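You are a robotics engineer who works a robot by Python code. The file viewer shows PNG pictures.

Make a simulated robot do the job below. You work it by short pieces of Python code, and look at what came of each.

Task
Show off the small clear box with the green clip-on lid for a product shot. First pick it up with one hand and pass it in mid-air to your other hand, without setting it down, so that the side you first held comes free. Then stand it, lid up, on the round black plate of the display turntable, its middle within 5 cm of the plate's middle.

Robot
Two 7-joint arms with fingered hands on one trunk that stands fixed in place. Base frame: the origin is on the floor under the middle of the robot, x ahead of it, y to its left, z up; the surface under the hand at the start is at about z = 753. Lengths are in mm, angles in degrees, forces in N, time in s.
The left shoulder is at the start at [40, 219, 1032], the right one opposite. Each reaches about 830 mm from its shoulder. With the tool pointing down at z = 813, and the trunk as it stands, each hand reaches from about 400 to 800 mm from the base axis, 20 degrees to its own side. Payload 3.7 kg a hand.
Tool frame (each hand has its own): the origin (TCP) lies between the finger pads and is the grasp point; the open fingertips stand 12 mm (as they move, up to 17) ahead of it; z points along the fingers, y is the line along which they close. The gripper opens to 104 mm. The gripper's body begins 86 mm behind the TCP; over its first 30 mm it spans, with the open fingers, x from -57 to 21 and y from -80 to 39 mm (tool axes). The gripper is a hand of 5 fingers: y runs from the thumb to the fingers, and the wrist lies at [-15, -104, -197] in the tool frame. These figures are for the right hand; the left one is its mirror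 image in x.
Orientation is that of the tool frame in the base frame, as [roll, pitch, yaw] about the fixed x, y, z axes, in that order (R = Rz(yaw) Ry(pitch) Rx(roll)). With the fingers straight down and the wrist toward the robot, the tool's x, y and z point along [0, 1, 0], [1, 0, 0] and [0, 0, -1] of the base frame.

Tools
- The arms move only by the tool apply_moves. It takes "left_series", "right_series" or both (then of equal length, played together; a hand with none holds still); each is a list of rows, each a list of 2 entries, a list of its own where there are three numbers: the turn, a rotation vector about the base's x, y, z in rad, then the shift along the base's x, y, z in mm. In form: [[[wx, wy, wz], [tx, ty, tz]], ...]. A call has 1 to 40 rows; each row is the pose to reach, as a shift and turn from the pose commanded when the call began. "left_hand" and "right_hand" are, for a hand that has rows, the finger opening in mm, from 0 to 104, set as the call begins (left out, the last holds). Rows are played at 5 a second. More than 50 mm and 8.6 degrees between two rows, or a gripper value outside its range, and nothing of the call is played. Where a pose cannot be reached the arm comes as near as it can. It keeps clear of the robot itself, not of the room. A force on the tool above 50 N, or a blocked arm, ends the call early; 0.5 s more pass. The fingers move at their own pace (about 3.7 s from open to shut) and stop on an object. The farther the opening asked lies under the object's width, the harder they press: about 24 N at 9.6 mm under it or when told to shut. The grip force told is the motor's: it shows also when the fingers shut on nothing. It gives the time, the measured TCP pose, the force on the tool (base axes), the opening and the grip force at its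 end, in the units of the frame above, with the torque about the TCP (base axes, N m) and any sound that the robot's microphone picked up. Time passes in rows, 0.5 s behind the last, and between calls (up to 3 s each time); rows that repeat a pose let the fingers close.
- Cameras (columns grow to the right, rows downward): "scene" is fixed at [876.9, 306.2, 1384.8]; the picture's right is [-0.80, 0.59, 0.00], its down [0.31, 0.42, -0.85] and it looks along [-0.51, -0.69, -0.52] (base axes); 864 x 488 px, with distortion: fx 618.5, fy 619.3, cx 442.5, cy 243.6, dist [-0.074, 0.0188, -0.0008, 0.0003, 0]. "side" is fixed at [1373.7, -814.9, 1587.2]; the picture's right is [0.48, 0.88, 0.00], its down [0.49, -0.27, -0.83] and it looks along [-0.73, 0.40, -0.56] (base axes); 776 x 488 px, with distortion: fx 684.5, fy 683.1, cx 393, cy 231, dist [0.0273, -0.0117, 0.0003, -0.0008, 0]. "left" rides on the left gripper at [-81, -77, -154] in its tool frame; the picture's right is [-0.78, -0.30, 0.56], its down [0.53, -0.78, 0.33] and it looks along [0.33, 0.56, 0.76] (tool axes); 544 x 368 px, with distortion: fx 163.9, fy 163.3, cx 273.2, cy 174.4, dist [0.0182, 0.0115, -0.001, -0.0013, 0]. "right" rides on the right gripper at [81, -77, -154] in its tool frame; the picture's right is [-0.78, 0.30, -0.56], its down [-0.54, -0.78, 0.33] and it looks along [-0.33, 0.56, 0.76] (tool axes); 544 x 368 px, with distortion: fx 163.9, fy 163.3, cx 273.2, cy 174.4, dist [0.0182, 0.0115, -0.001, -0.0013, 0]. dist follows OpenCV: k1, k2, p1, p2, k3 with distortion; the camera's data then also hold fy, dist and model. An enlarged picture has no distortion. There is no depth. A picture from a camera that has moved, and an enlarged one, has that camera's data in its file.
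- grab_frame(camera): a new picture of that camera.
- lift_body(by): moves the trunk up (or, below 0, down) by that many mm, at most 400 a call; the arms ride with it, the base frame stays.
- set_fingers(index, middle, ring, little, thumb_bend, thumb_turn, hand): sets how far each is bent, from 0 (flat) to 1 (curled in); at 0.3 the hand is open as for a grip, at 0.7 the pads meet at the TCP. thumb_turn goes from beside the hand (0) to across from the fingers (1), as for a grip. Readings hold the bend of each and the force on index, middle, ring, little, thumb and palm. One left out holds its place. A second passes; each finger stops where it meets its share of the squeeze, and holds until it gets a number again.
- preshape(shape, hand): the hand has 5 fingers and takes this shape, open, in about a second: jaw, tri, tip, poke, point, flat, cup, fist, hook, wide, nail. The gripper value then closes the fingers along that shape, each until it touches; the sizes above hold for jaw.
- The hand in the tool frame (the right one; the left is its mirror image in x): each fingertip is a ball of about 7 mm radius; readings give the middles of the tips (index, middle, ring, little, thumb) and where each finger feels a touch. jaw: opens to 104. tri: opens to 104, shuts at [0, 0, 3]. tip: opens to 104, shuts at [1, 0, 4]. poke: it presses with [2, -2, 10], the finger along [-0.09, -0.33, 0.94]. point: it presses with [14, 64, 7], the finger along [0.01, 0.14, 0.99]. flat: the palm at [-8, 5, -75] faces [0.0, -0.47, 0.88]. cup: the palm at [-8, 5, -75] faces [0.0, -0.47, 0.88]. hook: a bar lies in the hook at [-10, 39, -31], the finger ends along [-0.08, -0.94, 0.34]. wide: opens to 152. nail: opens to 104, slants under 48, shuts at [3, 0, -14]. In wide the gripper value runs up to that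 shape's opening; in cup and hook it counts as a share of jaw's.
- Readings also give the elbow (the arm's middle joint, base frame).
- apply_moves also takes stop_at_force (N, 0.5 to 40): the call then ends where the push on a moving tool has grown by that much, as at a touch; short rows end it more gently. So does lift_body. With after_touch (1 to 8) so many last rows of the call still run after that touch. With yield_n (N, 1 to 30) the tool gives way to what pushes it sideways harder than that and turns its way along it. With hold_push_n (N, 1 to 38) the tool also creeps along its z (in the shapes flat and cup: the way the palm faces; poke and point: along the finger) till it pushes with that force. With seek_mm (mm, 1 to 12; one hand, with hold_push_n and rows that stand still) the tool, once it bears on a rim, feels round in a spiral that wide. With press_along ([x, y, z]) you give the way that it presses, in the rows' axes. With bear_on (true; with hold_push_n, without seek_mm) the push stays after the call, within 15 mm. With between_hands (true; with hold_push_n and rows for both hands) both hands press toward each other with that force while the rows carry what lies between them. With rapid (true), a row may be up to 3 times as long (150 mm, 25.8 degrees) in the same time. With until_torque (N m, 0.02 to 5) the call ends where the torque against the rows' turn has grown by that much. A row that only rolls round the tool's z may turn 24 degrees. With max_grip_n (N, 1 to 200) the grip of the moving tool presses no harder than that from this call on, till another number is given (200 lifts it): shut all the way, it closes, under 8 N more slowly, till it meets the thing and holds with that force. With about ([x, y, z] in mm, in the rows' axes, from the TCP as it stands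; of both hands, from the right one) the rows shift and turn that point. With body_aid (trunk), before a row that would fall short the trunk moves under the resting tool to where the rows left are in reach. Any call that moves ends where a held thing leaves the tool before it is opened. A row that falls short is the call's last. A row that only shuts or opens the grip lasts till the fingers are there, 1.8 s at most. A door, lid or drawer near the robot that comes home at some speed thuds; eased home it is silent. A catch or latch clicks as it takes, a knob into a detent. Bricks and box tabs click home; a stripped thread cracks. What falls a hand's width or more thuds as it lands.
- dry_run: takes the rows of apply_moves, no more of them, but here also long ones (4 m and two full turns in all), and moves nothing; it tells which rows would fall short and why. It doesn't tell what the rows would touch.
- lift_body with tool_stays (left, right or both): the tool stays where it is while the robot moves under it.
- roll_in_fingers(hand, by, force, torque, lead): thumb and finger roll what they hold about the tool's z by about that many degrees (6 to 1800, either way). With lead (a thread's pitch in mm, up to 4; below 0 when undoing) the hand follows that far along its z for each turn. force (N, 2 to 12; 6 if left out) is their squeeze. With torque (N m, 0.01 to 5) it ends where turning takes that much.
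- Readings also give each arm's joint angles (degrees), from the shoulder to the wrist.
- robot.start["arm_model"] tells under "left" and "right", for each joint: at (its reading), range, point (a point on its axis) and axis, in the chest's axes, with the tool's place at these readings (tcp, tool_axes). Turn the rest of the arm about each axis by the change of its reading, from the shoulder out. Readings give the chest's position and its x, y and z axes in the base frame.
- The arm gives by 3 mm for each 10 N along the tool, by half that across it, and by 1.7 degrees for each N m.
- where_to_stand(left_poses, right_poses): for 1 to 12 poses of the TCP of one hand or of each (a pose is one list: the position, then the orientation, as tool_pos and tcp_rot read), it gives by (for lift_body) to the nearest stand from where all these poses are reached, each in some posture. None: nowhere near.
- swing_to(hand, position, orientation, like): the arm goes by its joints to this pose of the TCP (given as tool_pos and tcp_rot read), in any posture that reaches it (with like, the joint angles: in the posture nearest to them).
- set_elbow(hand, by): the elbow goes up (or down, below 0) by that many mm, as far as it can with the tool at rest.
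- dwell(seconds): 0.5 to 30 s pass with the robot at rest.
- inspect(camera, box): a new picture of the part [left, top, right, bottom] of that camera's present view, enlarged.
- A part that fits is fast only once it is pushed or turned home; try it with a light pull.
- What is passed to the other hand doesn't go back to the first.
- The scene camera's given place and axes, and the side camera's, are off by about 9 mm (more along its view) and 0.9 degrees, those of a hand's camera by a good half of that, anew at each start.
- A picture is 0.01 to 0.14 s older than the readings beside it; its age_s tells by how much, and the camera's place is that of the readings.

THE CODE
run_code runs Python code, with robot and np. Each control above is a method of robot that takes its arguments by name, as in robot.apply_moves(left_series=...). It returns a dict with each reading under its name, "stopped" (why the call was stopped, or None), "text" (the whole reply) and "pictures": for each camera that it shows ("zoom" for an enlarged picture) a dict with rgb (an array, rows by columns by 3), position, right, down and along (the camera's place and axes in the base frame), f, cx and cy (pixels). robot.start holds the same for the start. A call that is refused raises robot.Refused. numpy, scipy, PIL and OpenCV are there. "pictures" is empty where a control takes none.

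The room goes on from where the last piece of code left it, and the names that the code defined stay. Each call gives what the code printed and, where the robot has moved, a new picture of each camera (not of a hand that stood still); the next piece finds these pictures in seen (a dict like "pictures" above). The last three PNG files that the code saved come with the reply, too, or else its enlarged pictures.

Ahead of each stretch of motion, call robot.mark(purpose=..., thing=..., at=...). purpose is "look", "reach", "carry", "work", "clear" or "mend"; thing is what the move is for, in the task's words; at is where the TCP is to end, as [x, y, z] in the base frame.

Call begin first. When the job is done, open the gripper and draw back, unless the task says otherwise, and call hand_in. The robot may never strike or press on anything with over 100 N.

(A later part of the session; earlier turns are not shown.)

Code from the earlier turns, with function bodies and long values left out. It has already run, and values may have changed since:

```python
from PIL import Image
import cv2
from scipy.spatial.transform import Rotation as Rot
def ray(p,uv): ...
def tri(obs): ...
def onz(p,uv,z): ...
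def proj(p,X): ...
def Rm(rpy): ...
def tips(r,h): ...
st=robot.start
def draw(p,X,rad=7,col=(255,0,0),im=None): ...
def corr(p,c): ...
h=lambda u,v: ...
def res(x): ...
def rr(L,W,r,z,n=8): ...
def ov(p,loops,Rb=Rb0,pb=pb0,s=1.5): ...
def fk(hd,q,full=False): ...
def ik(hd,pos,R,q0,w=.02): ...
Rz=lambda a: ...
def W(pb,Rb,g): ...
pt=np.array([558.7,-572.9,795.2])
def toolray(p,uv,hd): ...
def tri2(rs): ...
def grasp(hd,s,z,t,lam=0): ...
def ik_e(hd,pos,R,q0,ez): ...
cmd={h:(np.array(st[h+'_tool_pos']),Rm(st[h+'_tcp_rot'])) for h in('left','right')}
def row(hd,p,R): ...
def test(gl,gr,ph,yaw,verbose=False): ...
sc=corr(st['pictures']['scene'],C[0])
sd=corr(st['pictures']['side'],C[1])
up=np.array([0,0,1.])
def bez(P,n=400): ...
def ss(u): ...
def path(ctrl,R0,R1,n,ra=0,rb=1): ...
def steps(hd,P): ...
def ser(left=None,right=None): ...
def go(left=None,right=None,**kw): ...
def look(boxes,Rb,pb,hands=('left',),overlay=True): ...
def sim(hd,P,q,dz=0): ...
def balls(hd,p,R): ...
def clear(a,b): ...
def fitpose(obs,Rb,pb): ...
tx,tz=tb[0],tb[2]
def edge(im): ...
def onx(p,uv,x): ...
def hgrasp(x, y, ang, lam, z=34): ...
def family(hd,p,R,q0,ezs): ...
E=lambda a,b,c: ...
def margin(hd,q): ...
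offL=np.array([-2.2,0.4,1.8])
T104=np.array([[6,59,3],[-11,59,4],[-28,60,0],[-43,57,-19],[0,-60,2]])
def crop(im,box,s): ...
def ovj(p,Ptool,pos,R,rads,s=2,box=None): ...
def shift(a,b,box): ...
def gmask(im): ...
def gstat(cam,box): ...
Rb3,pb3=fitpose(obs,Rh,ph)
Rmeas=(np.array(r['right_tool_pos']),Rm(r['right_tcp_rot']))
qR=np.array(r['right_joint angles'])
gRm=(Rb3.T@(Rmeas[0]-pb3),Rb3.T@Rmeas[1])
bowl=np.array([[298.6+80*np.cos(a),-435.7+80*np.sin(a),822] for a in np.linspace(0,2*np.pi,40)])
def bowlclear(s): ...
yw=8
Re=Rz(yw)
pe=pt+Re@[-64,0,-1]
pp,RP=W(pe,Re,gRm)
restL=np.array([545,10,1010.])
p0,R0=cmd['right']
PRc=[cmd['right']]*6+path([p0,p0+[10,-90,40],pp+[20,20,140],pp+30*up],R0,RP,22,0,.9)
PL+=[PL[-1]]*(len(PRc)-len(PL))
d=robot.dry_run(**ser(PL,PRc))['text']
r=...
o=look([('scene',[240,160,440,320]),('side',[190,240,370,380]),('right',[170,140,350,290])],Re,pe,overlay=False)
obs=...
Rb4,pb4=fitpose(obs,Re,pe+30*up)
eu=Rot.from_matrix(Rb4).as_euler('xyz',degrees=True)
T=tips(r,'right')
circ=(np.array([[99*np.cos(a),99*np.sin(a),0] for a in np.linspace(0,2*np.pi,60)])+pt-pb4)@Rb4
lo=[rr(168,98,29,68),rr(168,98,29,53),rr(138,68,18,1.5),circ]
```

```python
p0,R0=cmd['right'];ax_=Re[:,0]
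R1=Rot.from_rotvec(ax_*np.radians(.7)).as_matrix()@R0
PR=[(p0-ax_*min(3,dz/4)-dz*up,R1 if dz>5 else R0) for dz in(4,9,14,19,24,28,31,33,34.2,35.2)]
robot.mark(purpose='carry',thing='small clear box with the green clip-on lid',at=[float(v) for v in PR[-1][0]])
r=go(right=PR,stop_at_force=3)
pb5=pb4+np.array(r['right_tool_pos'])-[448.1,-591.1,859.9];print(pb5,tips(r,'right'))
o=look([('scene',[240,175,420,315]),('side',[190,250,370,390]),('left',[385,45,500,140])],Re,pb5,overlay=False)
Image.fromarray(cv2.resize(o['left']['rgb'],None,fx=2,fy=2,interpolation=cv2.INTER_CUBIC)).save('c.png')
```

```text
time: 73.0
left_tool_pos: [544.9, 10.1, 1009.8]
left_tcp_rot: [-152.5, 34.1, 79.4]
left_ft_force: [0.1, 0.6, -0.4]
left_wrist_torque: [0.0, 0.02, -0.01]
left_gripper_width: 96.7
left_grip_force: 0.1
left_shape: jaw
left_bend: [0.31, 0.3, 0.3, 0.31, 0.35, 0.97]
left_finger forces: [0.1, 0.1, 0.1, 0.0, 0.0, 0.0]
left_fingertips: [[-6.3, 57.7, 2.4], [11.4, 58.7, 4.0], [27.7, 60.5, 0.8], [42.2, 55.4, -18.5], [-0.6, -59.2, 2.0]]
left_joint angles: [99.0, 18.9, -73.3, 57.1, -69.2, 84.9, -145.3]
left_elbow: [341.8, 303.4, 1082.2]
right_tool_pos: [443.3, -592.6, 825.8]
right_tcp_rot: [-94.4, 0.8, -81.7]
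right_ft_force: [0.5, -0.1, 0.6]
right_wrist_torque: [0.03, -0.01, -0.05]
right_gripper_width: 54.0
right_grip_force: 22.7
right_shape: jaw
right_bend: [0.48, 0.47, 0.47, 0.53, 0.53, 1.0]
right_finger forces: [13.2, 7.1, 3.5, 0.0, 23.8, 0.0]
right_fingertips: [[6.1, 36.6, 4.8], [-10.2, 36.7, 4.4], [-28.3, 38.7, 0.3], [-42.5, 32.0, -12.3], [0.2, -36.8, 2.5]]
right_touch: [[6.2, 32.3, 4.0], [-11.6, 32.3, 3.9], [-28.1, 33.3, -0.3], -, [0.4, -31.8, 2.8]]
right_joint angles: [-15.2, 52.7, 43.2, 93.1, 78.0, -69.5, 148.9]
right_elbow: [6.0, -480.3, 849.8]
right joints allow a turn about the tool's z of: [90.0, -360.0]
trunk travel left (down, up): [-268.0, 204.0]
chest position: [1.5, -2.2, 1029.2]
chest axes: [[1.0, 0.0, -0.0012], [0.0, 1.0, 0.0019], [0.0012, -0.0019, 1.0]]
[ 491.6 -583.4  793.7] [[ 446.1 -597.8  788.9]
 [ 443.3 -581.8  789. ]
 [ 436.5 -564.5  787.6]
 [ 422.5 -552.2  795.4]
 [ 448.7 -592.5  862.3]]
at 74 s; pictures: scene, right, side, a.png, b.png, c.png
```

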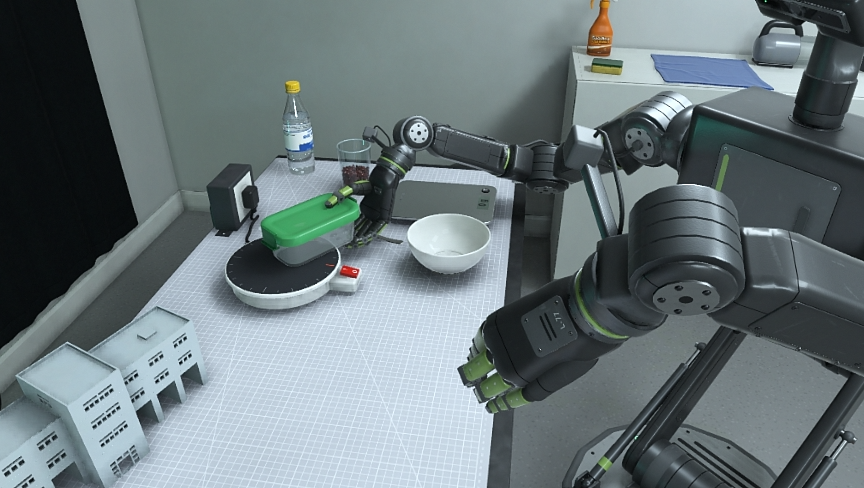

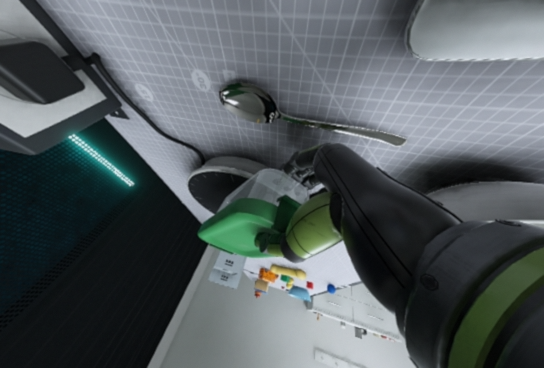

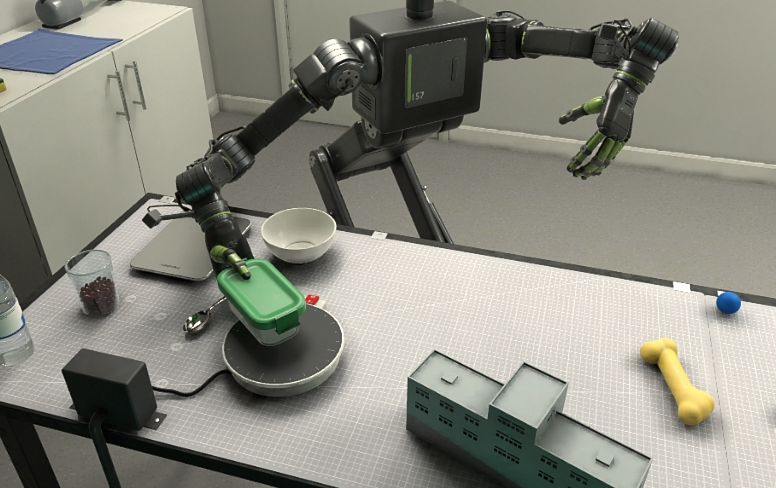

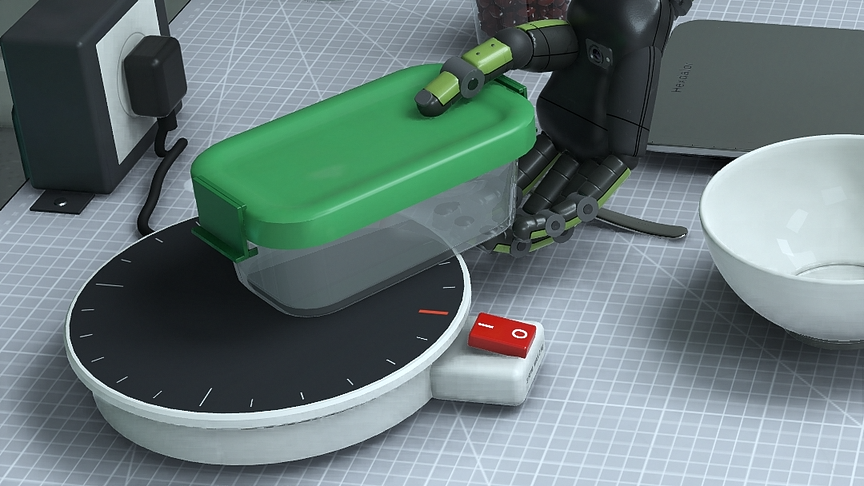

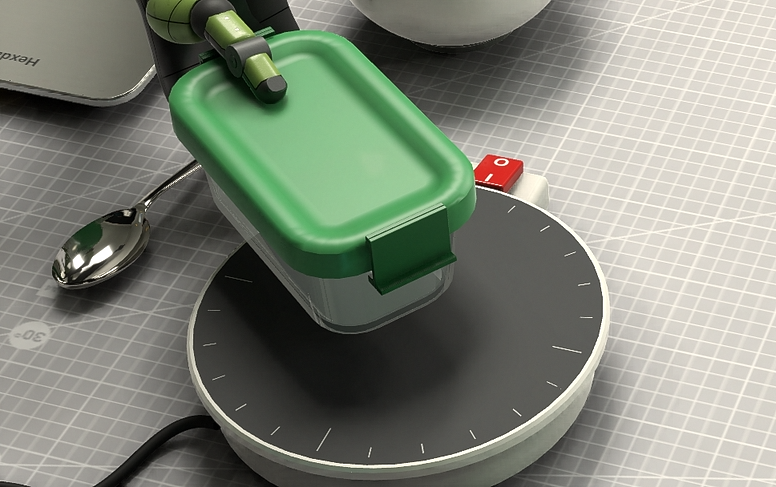

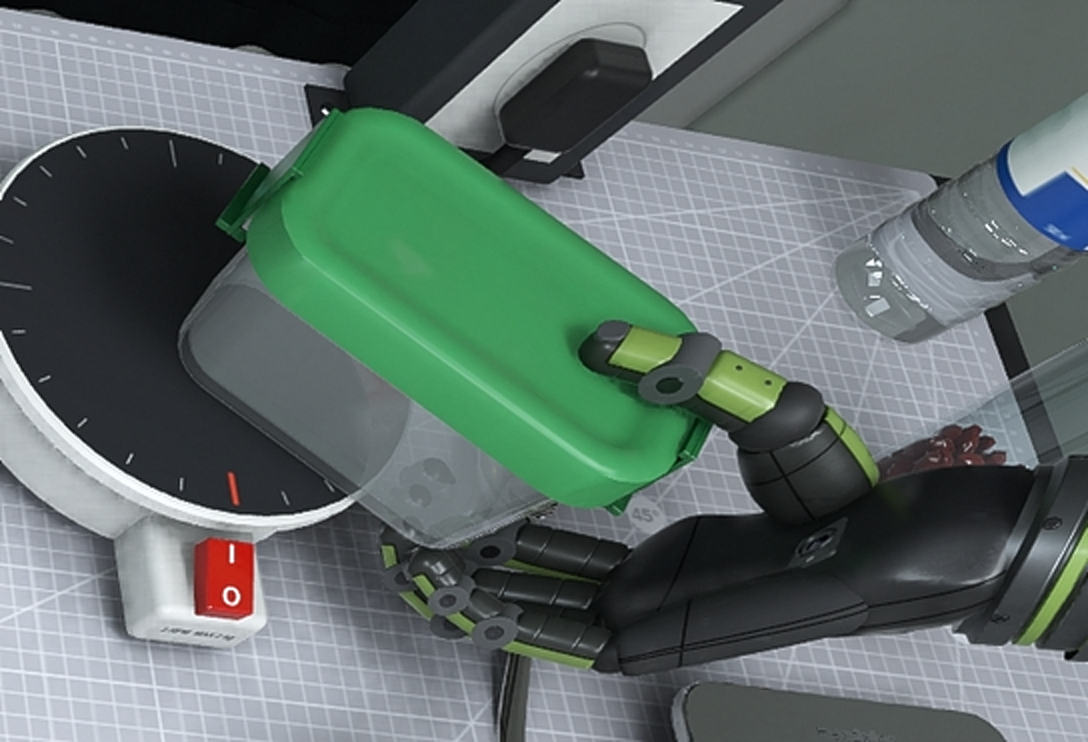

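```python
Rb5=Rz(8.4);o5=np.array([pb5[0],pb5[1],795.2])
pm=np.array(r['right_tool_pos']);Rmm=Rm(r['right_tcp_rot']);off=pm-cmd['right'][0];dR=Rmm@cmd['right'][1].T
tipT=np.array([-2.5,51,4.2]);t0=(pm+Rmm@tipT-o5)@Rb5;print('tip after opening',t0)
def tippose(x,z,lam,y=None):
    R=Rmm@Rot.from_euler('x',-(lam-4.4),degrees=True).as_matrix()
    return o5+Rb5@[x,t0[1] if y is None else y,z]-R@tipT-off,dR.T@R
P1=[tippose(t0[0],t0[2]+dz,4.4) for dz in(0.05,0.2,1,2.6,4.4,6,7)]
P2=[tippose(*a) for a in((-52,-13,5.5),(-57,-13,7.5),(-64,-12.5,10.5),(-72,-11,13.5),(-80,-7,16),(-85,1,17.5),(-87,10,18),(-86,17,18),(-84,20.5,18))]
d=robot.dry_run(**ser(right=P1+P2+[tippose(-10,20.5,18)]))['text'];print(d)
if d.startswith('every row'):
    robot.mark(purpose='clear',thing='small clear box with the green clip-on lid',at=[float(v) for v in P1[-1][0]])
    r=go(right=P1,right_hand=88);print((tips(r,'right')-o5)@Rb5)
    if not r['stopped'] and max(r['right_finger forces'])<0.35:
        robot.mark(purpose='reach',thing='small clear box with the green clip-on lid',at=[float(v) for v in P2[-1][0]])
        r=go(right=P2);print((tips(r,'right')-o5)@Rb5)
loops=[rr(168,98,29,68),rr(168,98,29,53),rr(138,68,18,1.5)]
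o=look([('scene',[240,160,420,310]),('side',[175,240,370,390]),('right',[170,70,410,270])],Rb5,pb5,hands=('right',))
```

```text
tip after opening [-48.9   1.2 -20.5]
every row is in reach
right fingertips at the last pose, as now bent (base frame): [[489.0, -592.0, 829.0], [486.0, -575.0, 828.0], [480.0, -559.0, 829.0], [468.0, -546.0, 838.0], [509.0, -584.0, 899.0]]
time: 77.9
left_tool_pos: [544.9, 10.1, 1009.8]
left_tcp_rot: [-152.5, 34.1, 79.4]
left_ft_force: [0.7, -0.2, 0.3]
left_wrist_torque: [-0.01, -0.02, -0.02]
left_gripper_width: 96.7
left_grip_force: 0.1
left_shape: jaw
left_bend: [0.31, 0.3, 0.3, 0.31, 0.35, 0.97]
left_finger forces: [0.0, 0.1, 0.0, 0.0, 0.0, 0.0]
left_fingertips: [[-6.3, 57.7, 2.4], [11.4, 58.7, 4.0], [27.7, 60.5, 0.8], [42.2, 55.4, -18.5], [-0.6, -59.2, 2.0]]
left_joint angles: [98.8, 18.9, -73.3, 57.3, -69.2, 84.8, -145.3]
left_elbow: [341.8, 303.4, 1082.2]
right_tool_pos: [445.7, -591.6, 831.6]
right_tcp_rot: [-94.4, 0.8, -81.7]
right_ft_force: [0.6, -0.2, -0.3]
right_wrist_torque: [-0.02, 0.01, 0.02]
right_gripper_width: 87.0
right_grip_force: 0.0
right_shape: jaw
right_bend: [0.36, 0.36, 0.36, 0.36, 0.37, 0.98]
right_finger forces: [0.0, 0.1, 0.1, 0.0, 0.1, 0.1]
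right_fingertips: [[5.6, 50.0, 3.9], [-11.5, 51.0, 3.4], [-27.9, 51.3, -0.1], [-42.2, 51.0, -15.9], [0.1, -53.1, 3.4]]
right_joint angles: [-15.6, 53.7, 43.2, 93.1, 78.6, -69.3, 149.4]
right_elbow: [7.6, -481.8, 859.3]
right joints allow a turn about the tool's z of: [90.0, -360.0]
trunk travel left (down, up): [-268.0, 204.0]
chest position: [1.5, -2.1, 1031.3]
chest axes: [[1.0, 0.0, -0.0011], [0.0, 1.0, 0.0019], [0.0011, -0.0019, 1.0]]
[[-46.6  -6.3 -13.8]
 [-47.1  10.8 -14.5]
 [-50.6  27.2 -14.3]
 [-66.3  41.5 -12.6]
 [-39.2  -2.3  89.1]]
time: 80.1
left_tool_pos: [544.9, 10.1, 1009.8]
left_tcp_rot: [-152.5, 34.1, 79.4]
left_ft_force: [0.9, -0.3, -0.3]
left_wrist_torque: [0.0, 0.0, 0.04]
left_gripper_width: 96.7
left_grip_force: 0.1
left_shape: jaw
left_bend: [0.31, 0.3, 0.3, 0.31, 0.35, 0.97]
left_finger forces: [0.0, 0.0, 0.1, 0.1, 0.1, 0.0]
left_fingertips: [[-6.3, 57.7, 2.4], [11.4, 58.7, 4.0], [27.7, 60.5, 0.8], [42.2, 55.4, -18.5], [-0.6, -59.2, 2.0]]
left_joint angles: [98.9, 18.9, -73.3, 57.3, -69.2, 84.8, -145.3]
left_elbow: [341.8, 303.4, 1082.2]
right_tool_pos: [421.5, -597.3, 865.2]
right_tcp_rot: [-107.8, 0.7, -81.6]
right_ft_force: [-0.5, -0.6, -0.3]
right_wrist_torque: [0.02, -0.01, -0.05]
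right_gripper_width: 87.0
right_grip_force: 0.0
right_shape: jaw
right_bend: [0.36, 0.36, 0.36, 0.36, 0.37, 0.98]
right_finger forces: [0.0, 0.0, 0.1, 0.0, 0.1, 0.1]
right_fingertips: [[5.6, 50.0, 3.9], [-11.5, 51.0, 3.4], [-27.9, 51.3, -0.1], [-42.2, 51.0, -15.9], [0.1, -53.1, 3.4]]
right_joint angles: [-18.1, 63.9, 46.7, 93.9, 79.1, -83.6, 157.7]
right_elbow: [14.8, -511.1, 907.7]
right joints allow a turn about the tool's z of: [70.0, -360.0]
trunk travel left (down, up): [-268.0, 204.0]
chest position: [1.6, -2.2, 1031.3]
chest axes: [[1.0, 0.0, -0.0012], [0.0, 1.0, 0.0019], [0.0012, -0.0019, 1.0]]
[[ -83.    -8.5   21.1]
 [ -83.8    8.6   20.5]
 [ -87.2   25.    21.5]
 [-102.1   39.2   26.8]
 [ -51.9   -4.2  119.5]]
at 81 s; pictures: scene, right, side, a.png, b.png, c.png
```

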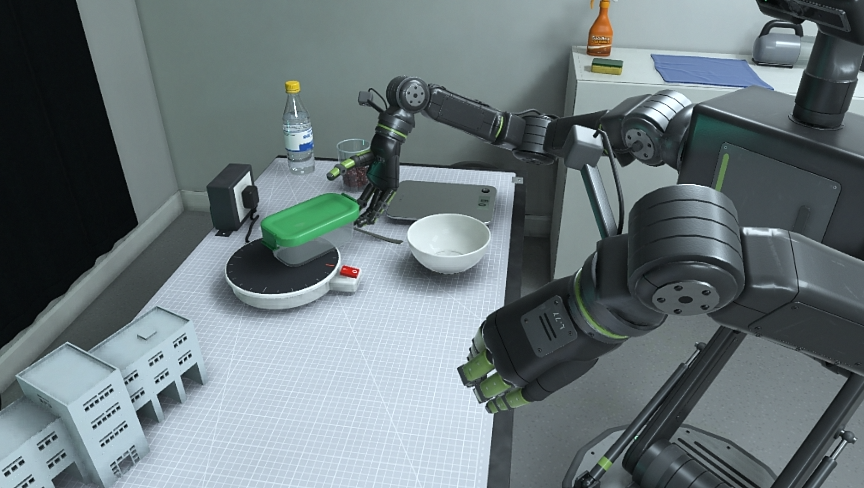

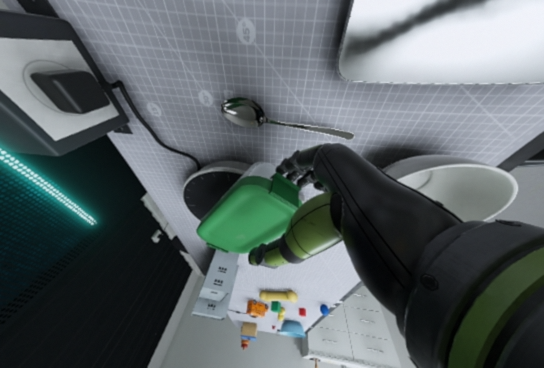

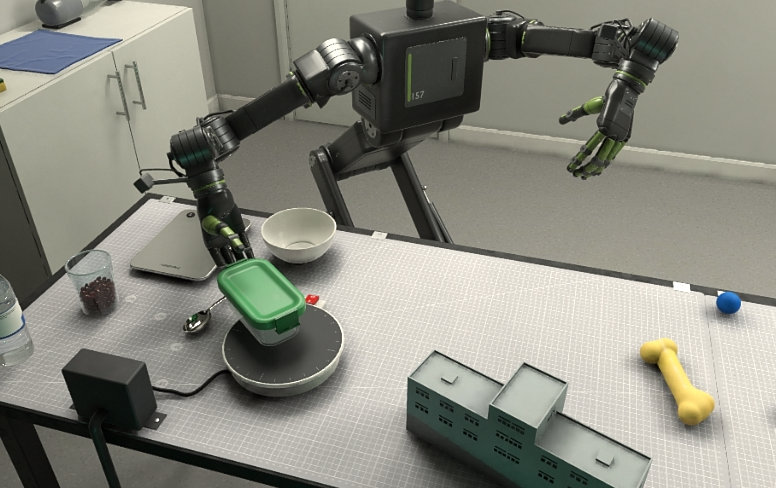

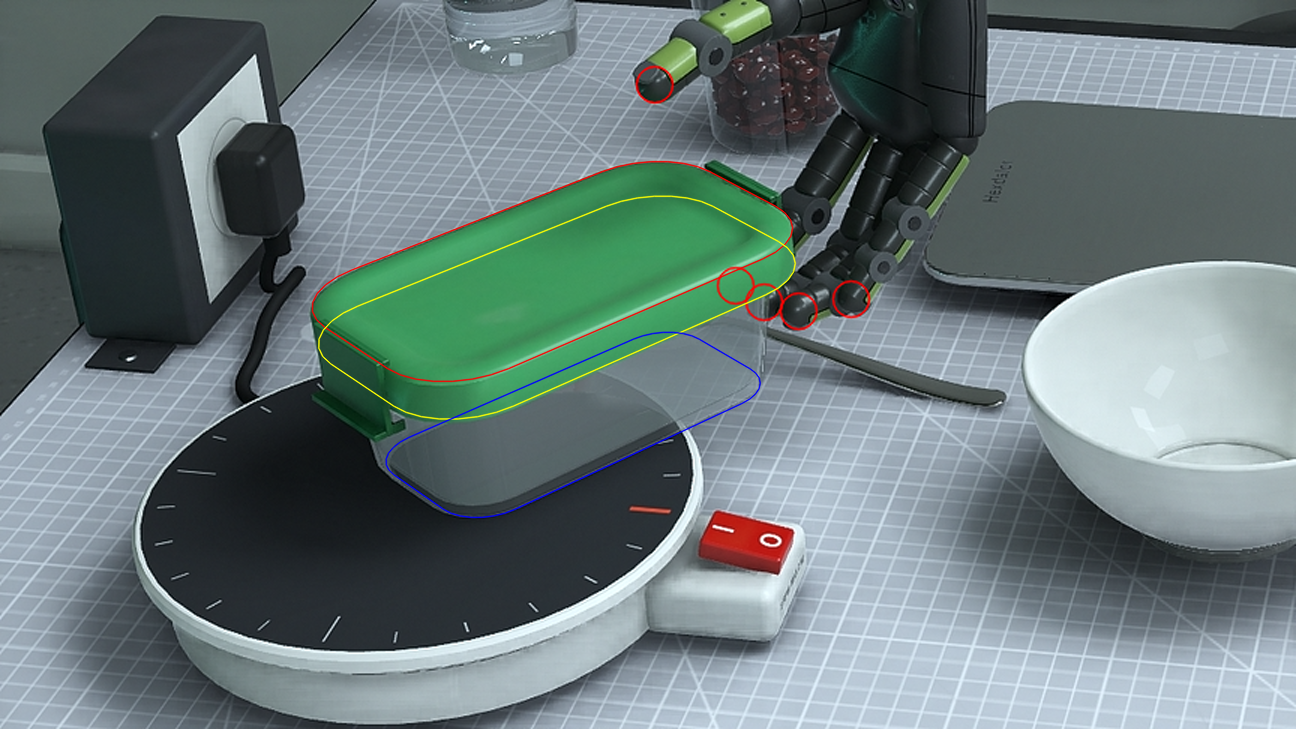

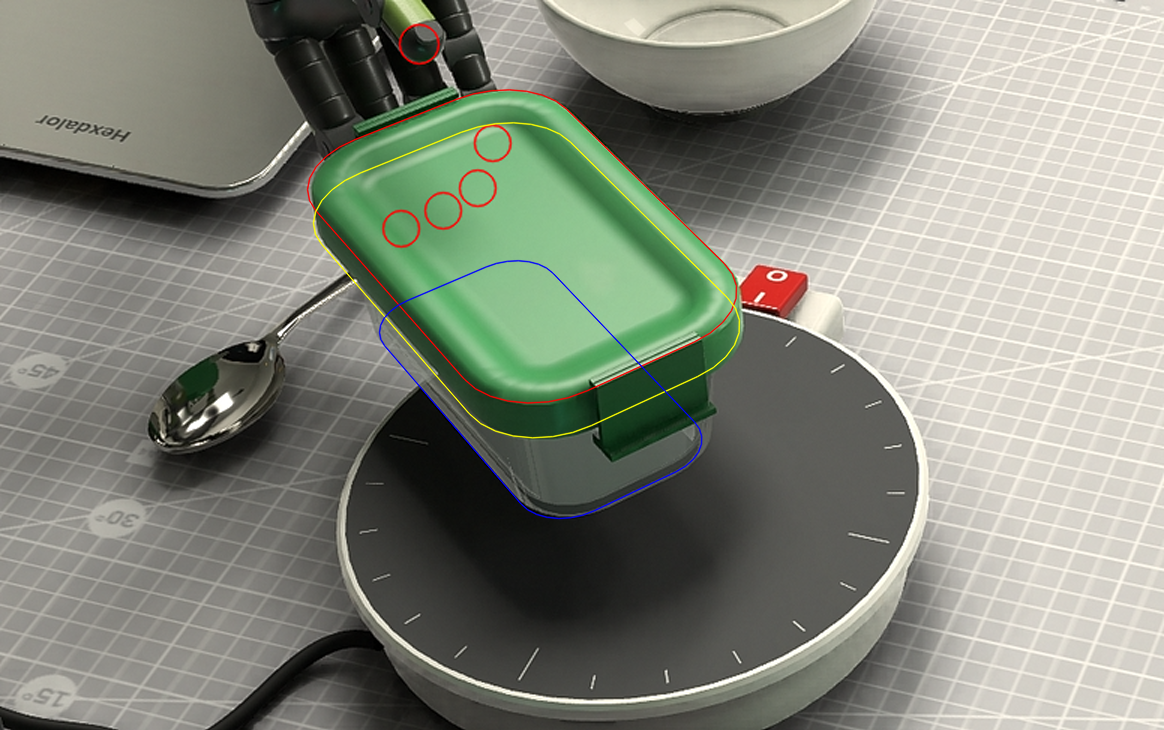

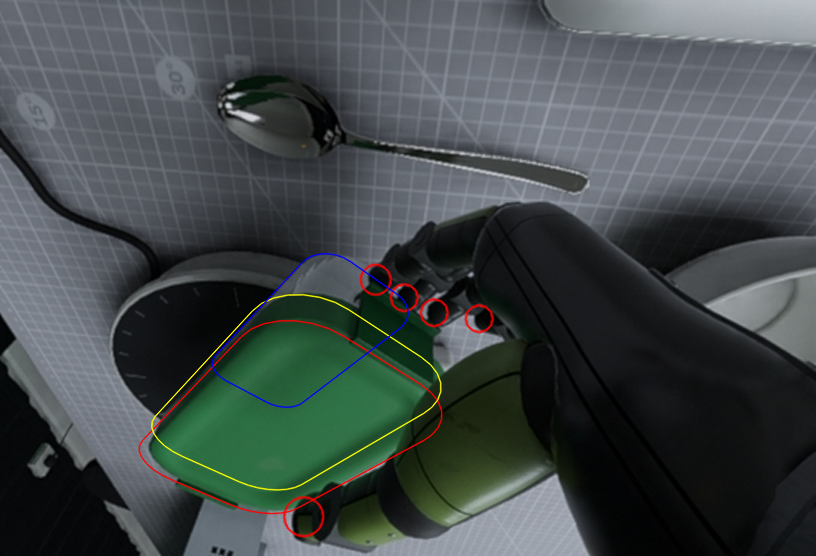

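```python
p0,R0=cmd['right'];dv=(pt-o5);L_=np.linalg.norm(dv);dv/=L_;p1=p0+dv*(L_+5)
PR=[(p0+(p1-p0)*u,R0) for u in (.04,.1,.168,.236,.304,.372,.44,.508,.576,.644,.712,.78,.848,.915,.97,1)]
robot.mark(purpose='carry',thing='small clear box with the green clip-on lid',at=[float(v) for v in p1])
r=go(right=PR,stop_at_force=6)
pb6=np.array([pt[0],pt[1],793.7]);print((tips(r,'right')-pb6)@Rb5)
o=look([('scene',[215,165,400,315]),('side',[190,255,385,405])],Rb5,pb6,hands=('right',))
```

```text
time: 84.7
left_tool_pos: [544.9, 10.0, 1009.9]
left_tcp_rot: [-152.5, 34.1, 79.4]
left_ft_force: [-0.1, 0.3, 0.1]
left_wrist_torque: [-0.01, 0.01, 0.0]
left_gripper_width: 96.7
left_grip_force: 0.0
left_shape: jaw
left_bend: [0.31, 0.3, 0.3, 0.31, 0.35, 0.97]
left_finger forces: [0.0, 0.0, 0.0, 0.0, 0.1, 0.0]
left_fingertips: [[-6.3, 57.7, 2.4], [11.4, 58.7, 4.0], [27.7, 60.5, 0.8], [42.2, 55.4, -18.5], [-0.6, -59.2, 2.0]]
left_joint angles: [98.9, 19.0, -73.3, 57.4, -69.2, 84.8, -145.3]
left_elbow: [341.8, 303.4, 1082.2]
right_tool_pos: [495.0, -585.4, 863.4]
right_tcp_rot: [-107.8, 0.7, -81.6]
right_ft_force: [-0.3, 0.1, 0.7]
right_wrist_torque: [-0.01, 0.01, -0.01]
right_gripper_width: 87.1
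right_grip_force: 0.0
right_shape: jaw
right_bend: [0.36, 0.36, 0.36, 0.36, 0.37, 0.98]
right_finger forces: [0.2, 0.5, 0.0, 0.0, 0.0, 0.0]
right_fingertips: [[5.6, 50.0, 3.9], [-11.0, 51.0, 3.4], [-27.9, 51.3, -0.1], [-42.2, 51.0, -15.9], [0.1, -53.1, 3.4]]
right_touch: [-, [-7.1, 51.8, 12.2], -, -, -]
right_joint angles: [-4.5, 78.5, 17.4, 84.8, 88.2, -68.0, 162.1]
right_elbow: [54.7, -531.8, 972.7]
right joints allow a turn about the tool's z of: [50.0, -360.0]
trunk travel left (down, up): [-268.0, 204.0]
chest position: [1.9, -2.3, 1031.3]
chest axes: [[1.0, 0.0, -0.0014], [0.0, 1.0, 0.002], [0.0014, -0.002, 1.0]]
[[-76.4  -8.1  20.8]
 [-77.2   8.5  20.2]
 [-80.6  25.4  21.2]
 [-95.6  39.7  26.5]
 [-45.4  -3.8 119.2]]
at 85 s; pictures: scene, right, side, a.png, b.png
```

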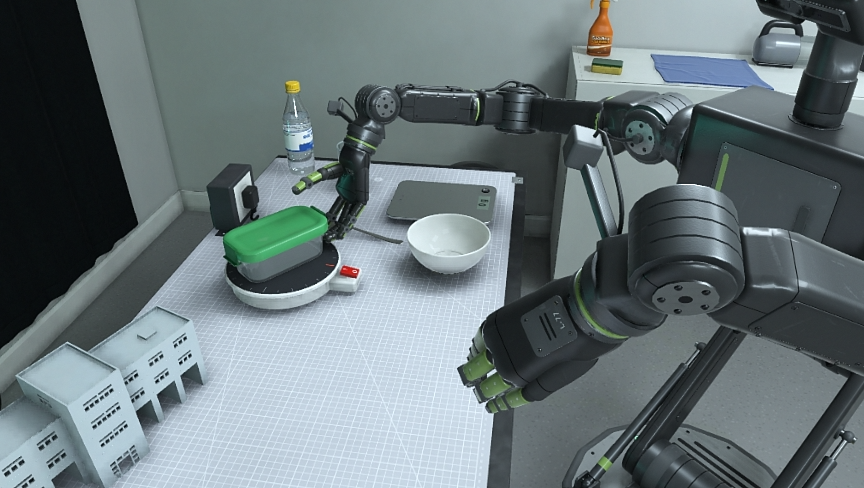

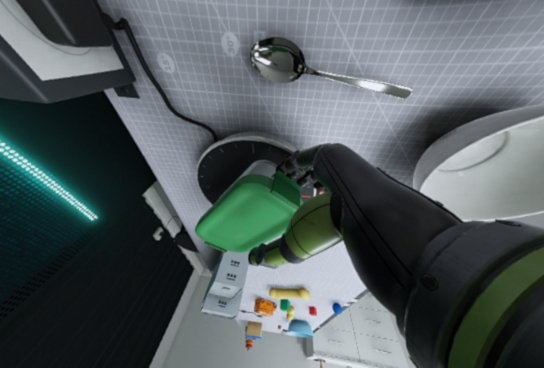

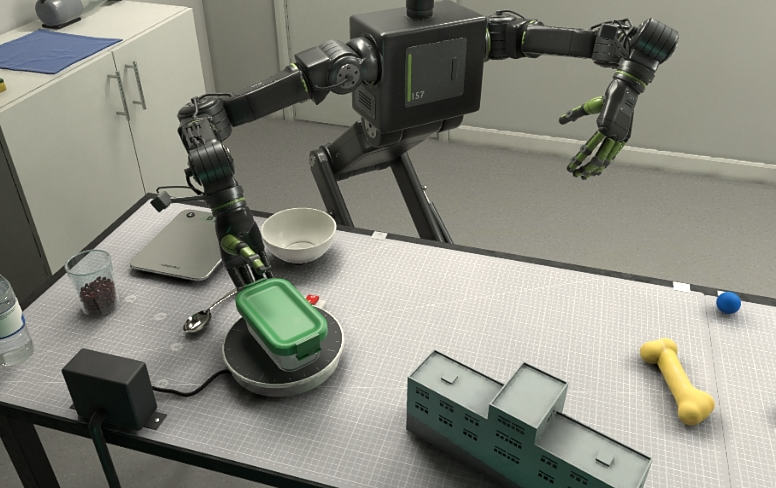

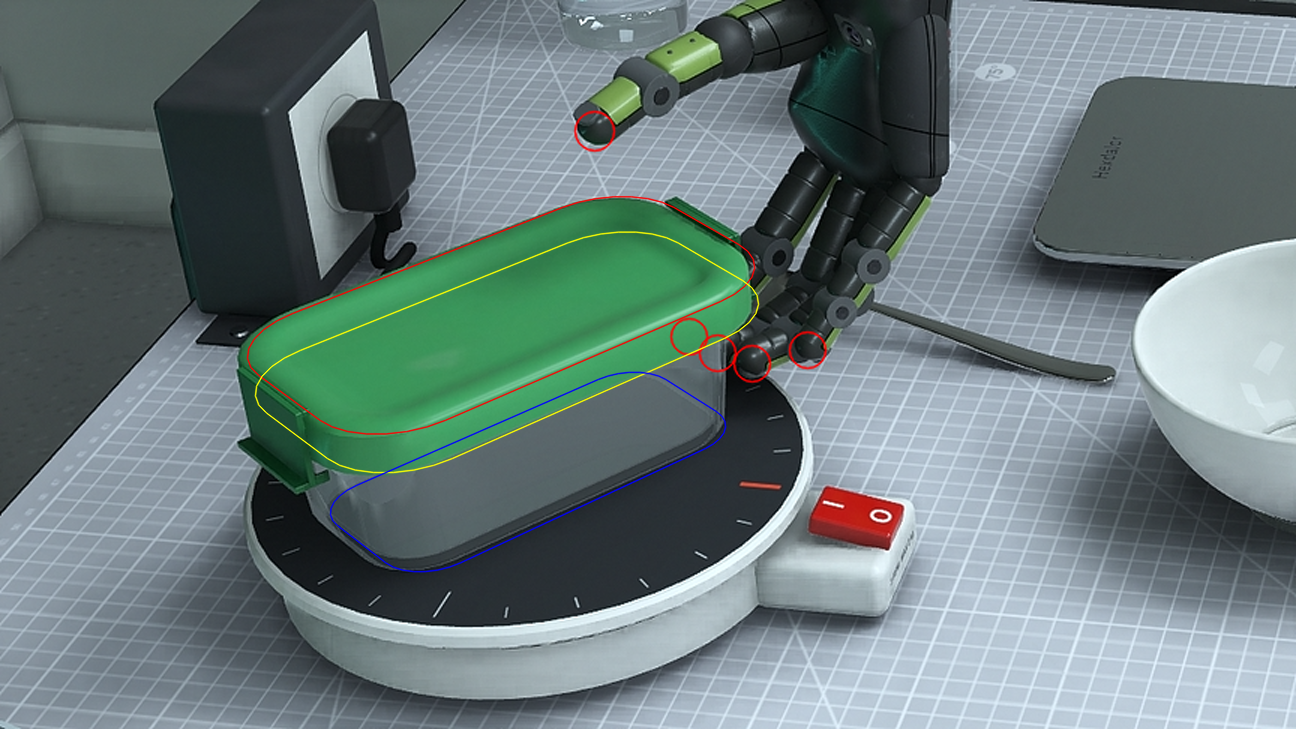

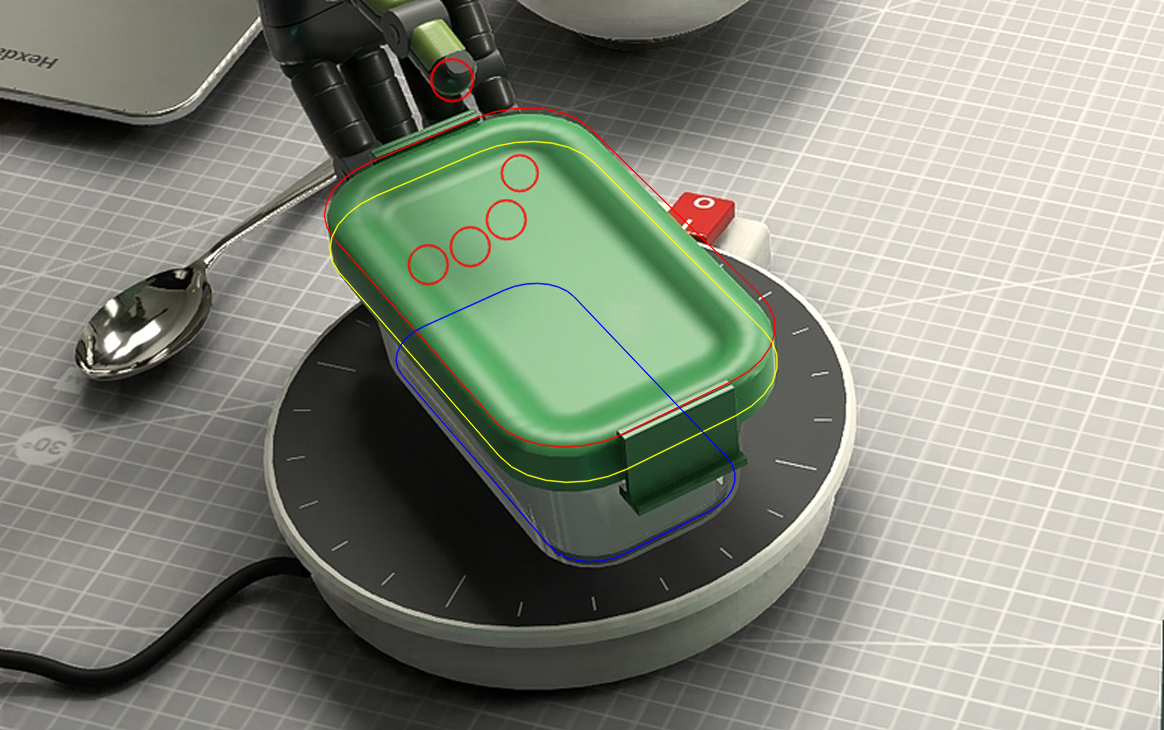

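```python
p0,R0=cmd['right'];p1=p0-dv*110+up*115
R1=R0@Rot.from_euler('x',10,degrees=True).as_matrix()
PR=path([p0,p0-dv*60,p0-dv*100+up*20,p1],R0,R1,10,.4,1)
print([((a-p0)@Rb5).round()[[0,2]].tolist() for a,b in PR])
d=robot.dry_run(**ser(right=PR))['text'];print(d)
if d.startswith('every row'):
    robot.mark(purpose='clear',thing='small clear box with the green clip-on lid',at=[float(v) for v in p1])
    r=go(right=PR)
o=look([('scene',[205,185,385,320]),('side',[190,260,375,405])],Rb5,pb6,overlay=False)
now=robot.grab_frame(camera='side')['pictures']['side']['rgb']
Image.fromarray(np.vstack([st['pictures']['side']['rgb'],now])).save('c.png')
```

```text
[[-5.0, 0.0], [-19.0, 1.0], [-39.0, 4.0], [-62.0, 13.0], [-82.0, 30.0], [-95.0, 53.0], [-103.0, 77.0], [-107.0, 96.0], [-109.0, 110.0], [-110.0, 115.0]]
every row is in reach
right fingertips at the last pose, as now bent (base frame): [[383.0, -608.0, 928.0], [381.0, -591.0, 929.0], [374.0, -575.0, 929.0], [356.0, -562.0, 932.0], [395.0, -601.0, 1032.0]]
time: 89.7
left_tool_pos: [544.8, 10.0, 1009.9]
left_tcp_rot: [-152.5, 34.1, 79.4]
left_ft_force: [0.1, 0.0, -0.6]
left_wrist_torque: [-0.02, 0.03, -0.03]
left_gripper_width: 96.7
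left_grip_force: 0.1
left_shape: jaw
left_bend: [0.31, 0.3, 0.3, 0.31, 0.35, 0.97]
left_finger forces: [0.0, 0.0, 0.0, 0.0, 0.0, 0.0]
left_fingertips: [[-6.3, 57.7, 2.4], [11.4, 58.7, 4.0], [27.7, 60.5, 0.8], [42.2, 55.4, -18.5], [-0.6, -59.2, 2.0]]
left_joint angles: [99.0, 18.9, -73.3, 57.1, -69.2, 84.9, -145.3]
left_elbow: [341.8, 303.4, 1082.2]
right_tool_pos: [386.0, -602.3, 980.5]
right_tcp_rot: [-97.8, 0.8, -81.5]
right_ft_force: [-0.5, 0.0, -0.2]
right_wrist_torque: [-0.02, 0.02, 0.0]
right_gripper_width: 87.1
right_grip_force: 0.0
right_shape: jaw
right_bend: [0.36, 0.36, 0.36, 0.36, 0.37, 0.98]
right_finger forces: [0.1, 0.0, 0.0, 0.0, 0.0, 0.0]
right_fingertips: [[5.6, 50.0, 3.9], [-11.0, 51.0, 3.4], [-27.9, 51.3, -0.1], [-42.2, 51.0, -15.9], [0.1, -53.1, 3.4]]
right_joint angles: [-15.6, 64.1, 64.4, 97.0, 84.0, -94.6, 158.7]
right_elbow: [12.8, -514.6, 908.8]
right joints allow a turn about the tool's z of: [30.0, -360.0]
trunk travel left (down, up): [-268.0, 204.0]
chest position: [1.1, -1.6, 1030.7]
chest axes: [[1.0, 0.0, -0.001], [0.0, 1.0, 0.002], [0.001, -0.002, 1.0]]
at 90 s; pictures: scene, right, side, a.png, b.png, c.png
```

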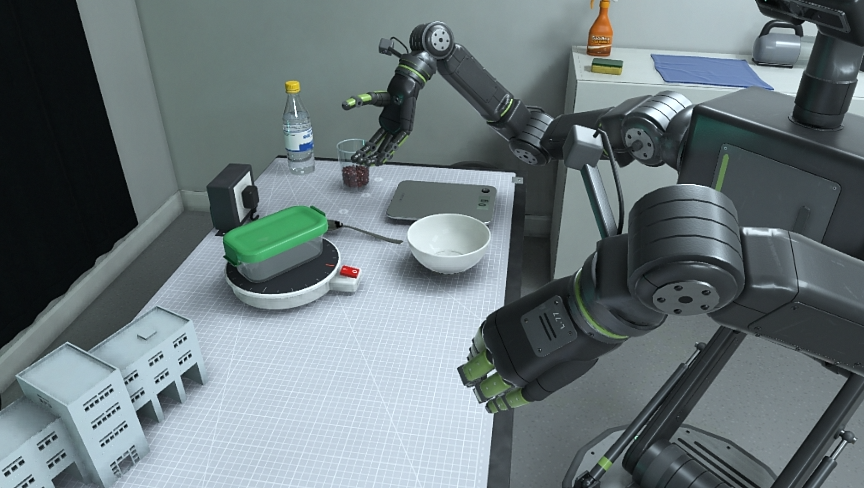

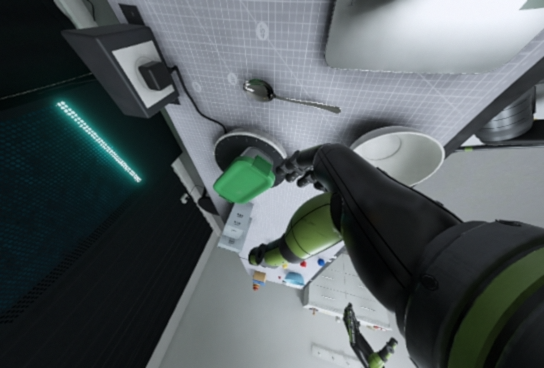

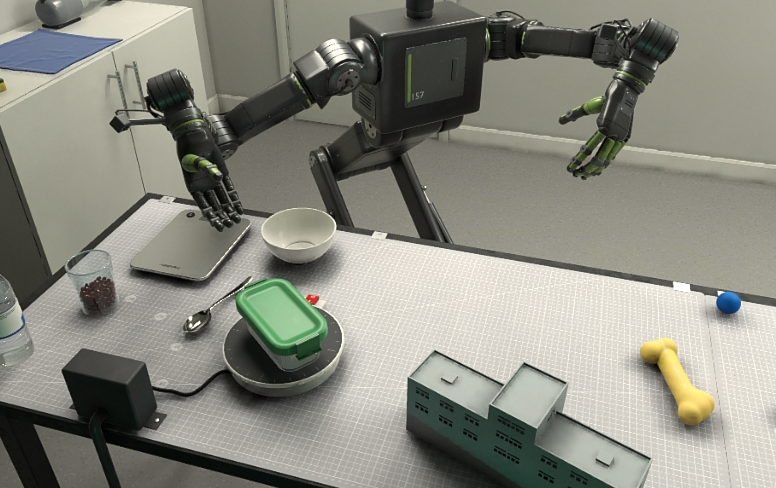

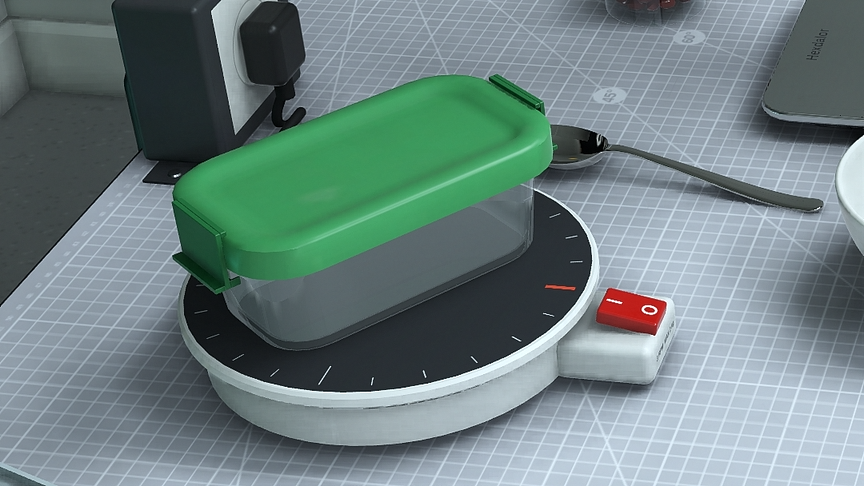

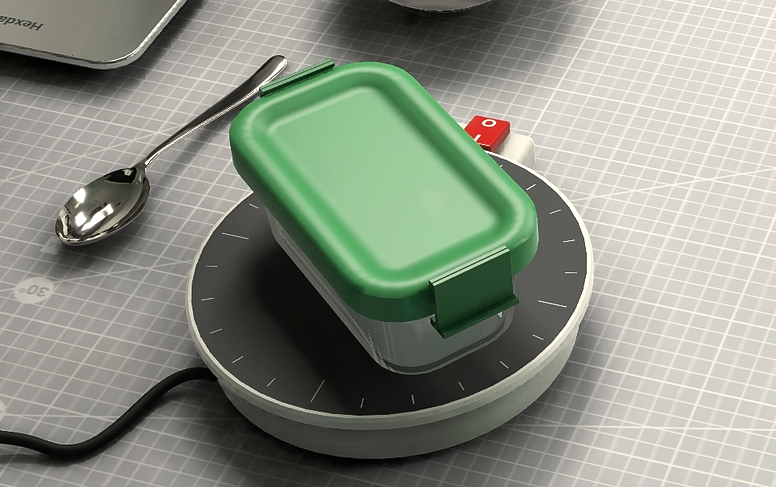

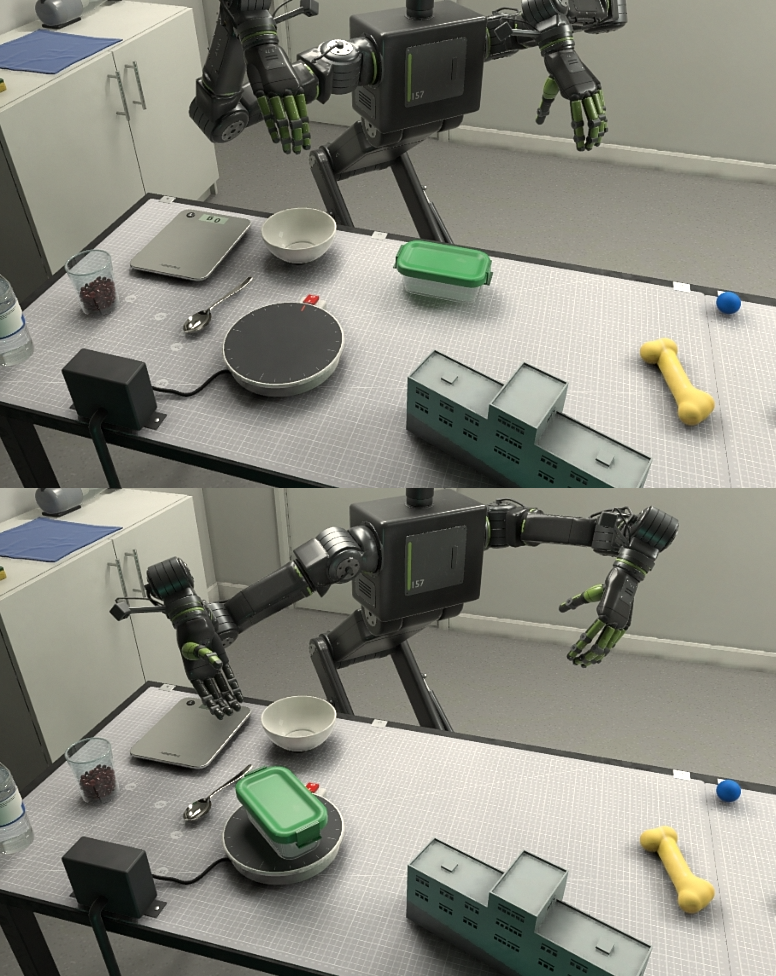

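```python
obs=[(o['scene'],(173,203),(87.2,-19.8,71.5)),(o['scene'],(217,237),(87.2,19.8,71.5)),(o['scene'],(217,294),(tx,19.8,tz)),(o['scene'],(544,100),(-87.2,19.8,71.5)),(o['scene'],(495,73),(-87.2,-19.8,71.5)),
(o['side'],(434,286),(87.2,-19.8,71.5)),(o['side'],(510,250),(87.2,19.8,71.5)),(o['side'],(445,338),(tx,-19.8,tz)),(o['side'],(260,88),(-87.2,-19.8,71.5)),(o['side'],(331,59),(-87.2,19.8,71.5))]
Rf,pf=fitpose(obs,Rb5,pb6);print(pf,Rot.from_matrix(Rf).as_euler('xyz',degrees=True),'off centre',np.linalg.norm((pf-pt)[:2]))
btn=tri([(sc,(486,190)),(sd,(190,214))])[0];print('scale button',btn)
J=fk('right',np.array([-15.2,52.7,43.2,93.1,78.0,-69.5,148.9]),1)[2]
print('forearm axis to button at the lowest pose',min(np.linalg.norm(J[3]*(1-u)+J[5]*u-btn) for u in np.linspace(0,1,30)))
robot.inspect(camera='scene',box=[380,165,520,235]);
```

```text
res [-0.  -0.4 -0.2 -0.6 -0.1  0.5 -0.5  0.6  0.7  0.4  0.3 -0.1  0.3 -0.
  0.2  0.8 -0.7 -0.6 -0.5 -0.6]
[ 561.4 -573.7  793.8] [-0.1  0.3  7.6] off centre 2.8522006671024647
scale button [  70.4 -598.8  776.6]
forearm axis to button at the lowest pose 133.04128822958634
at 92 s; pictures: 173_zoom.png
```

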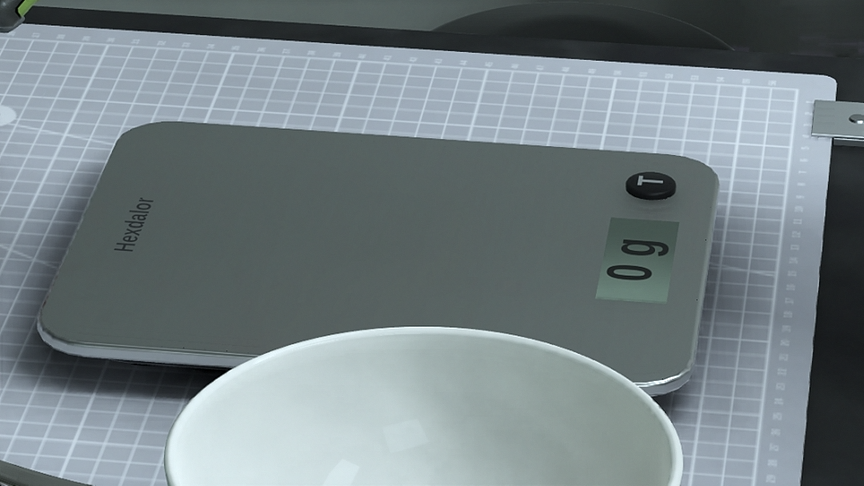

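Request:
hand_in()

```text
Handed in.
```

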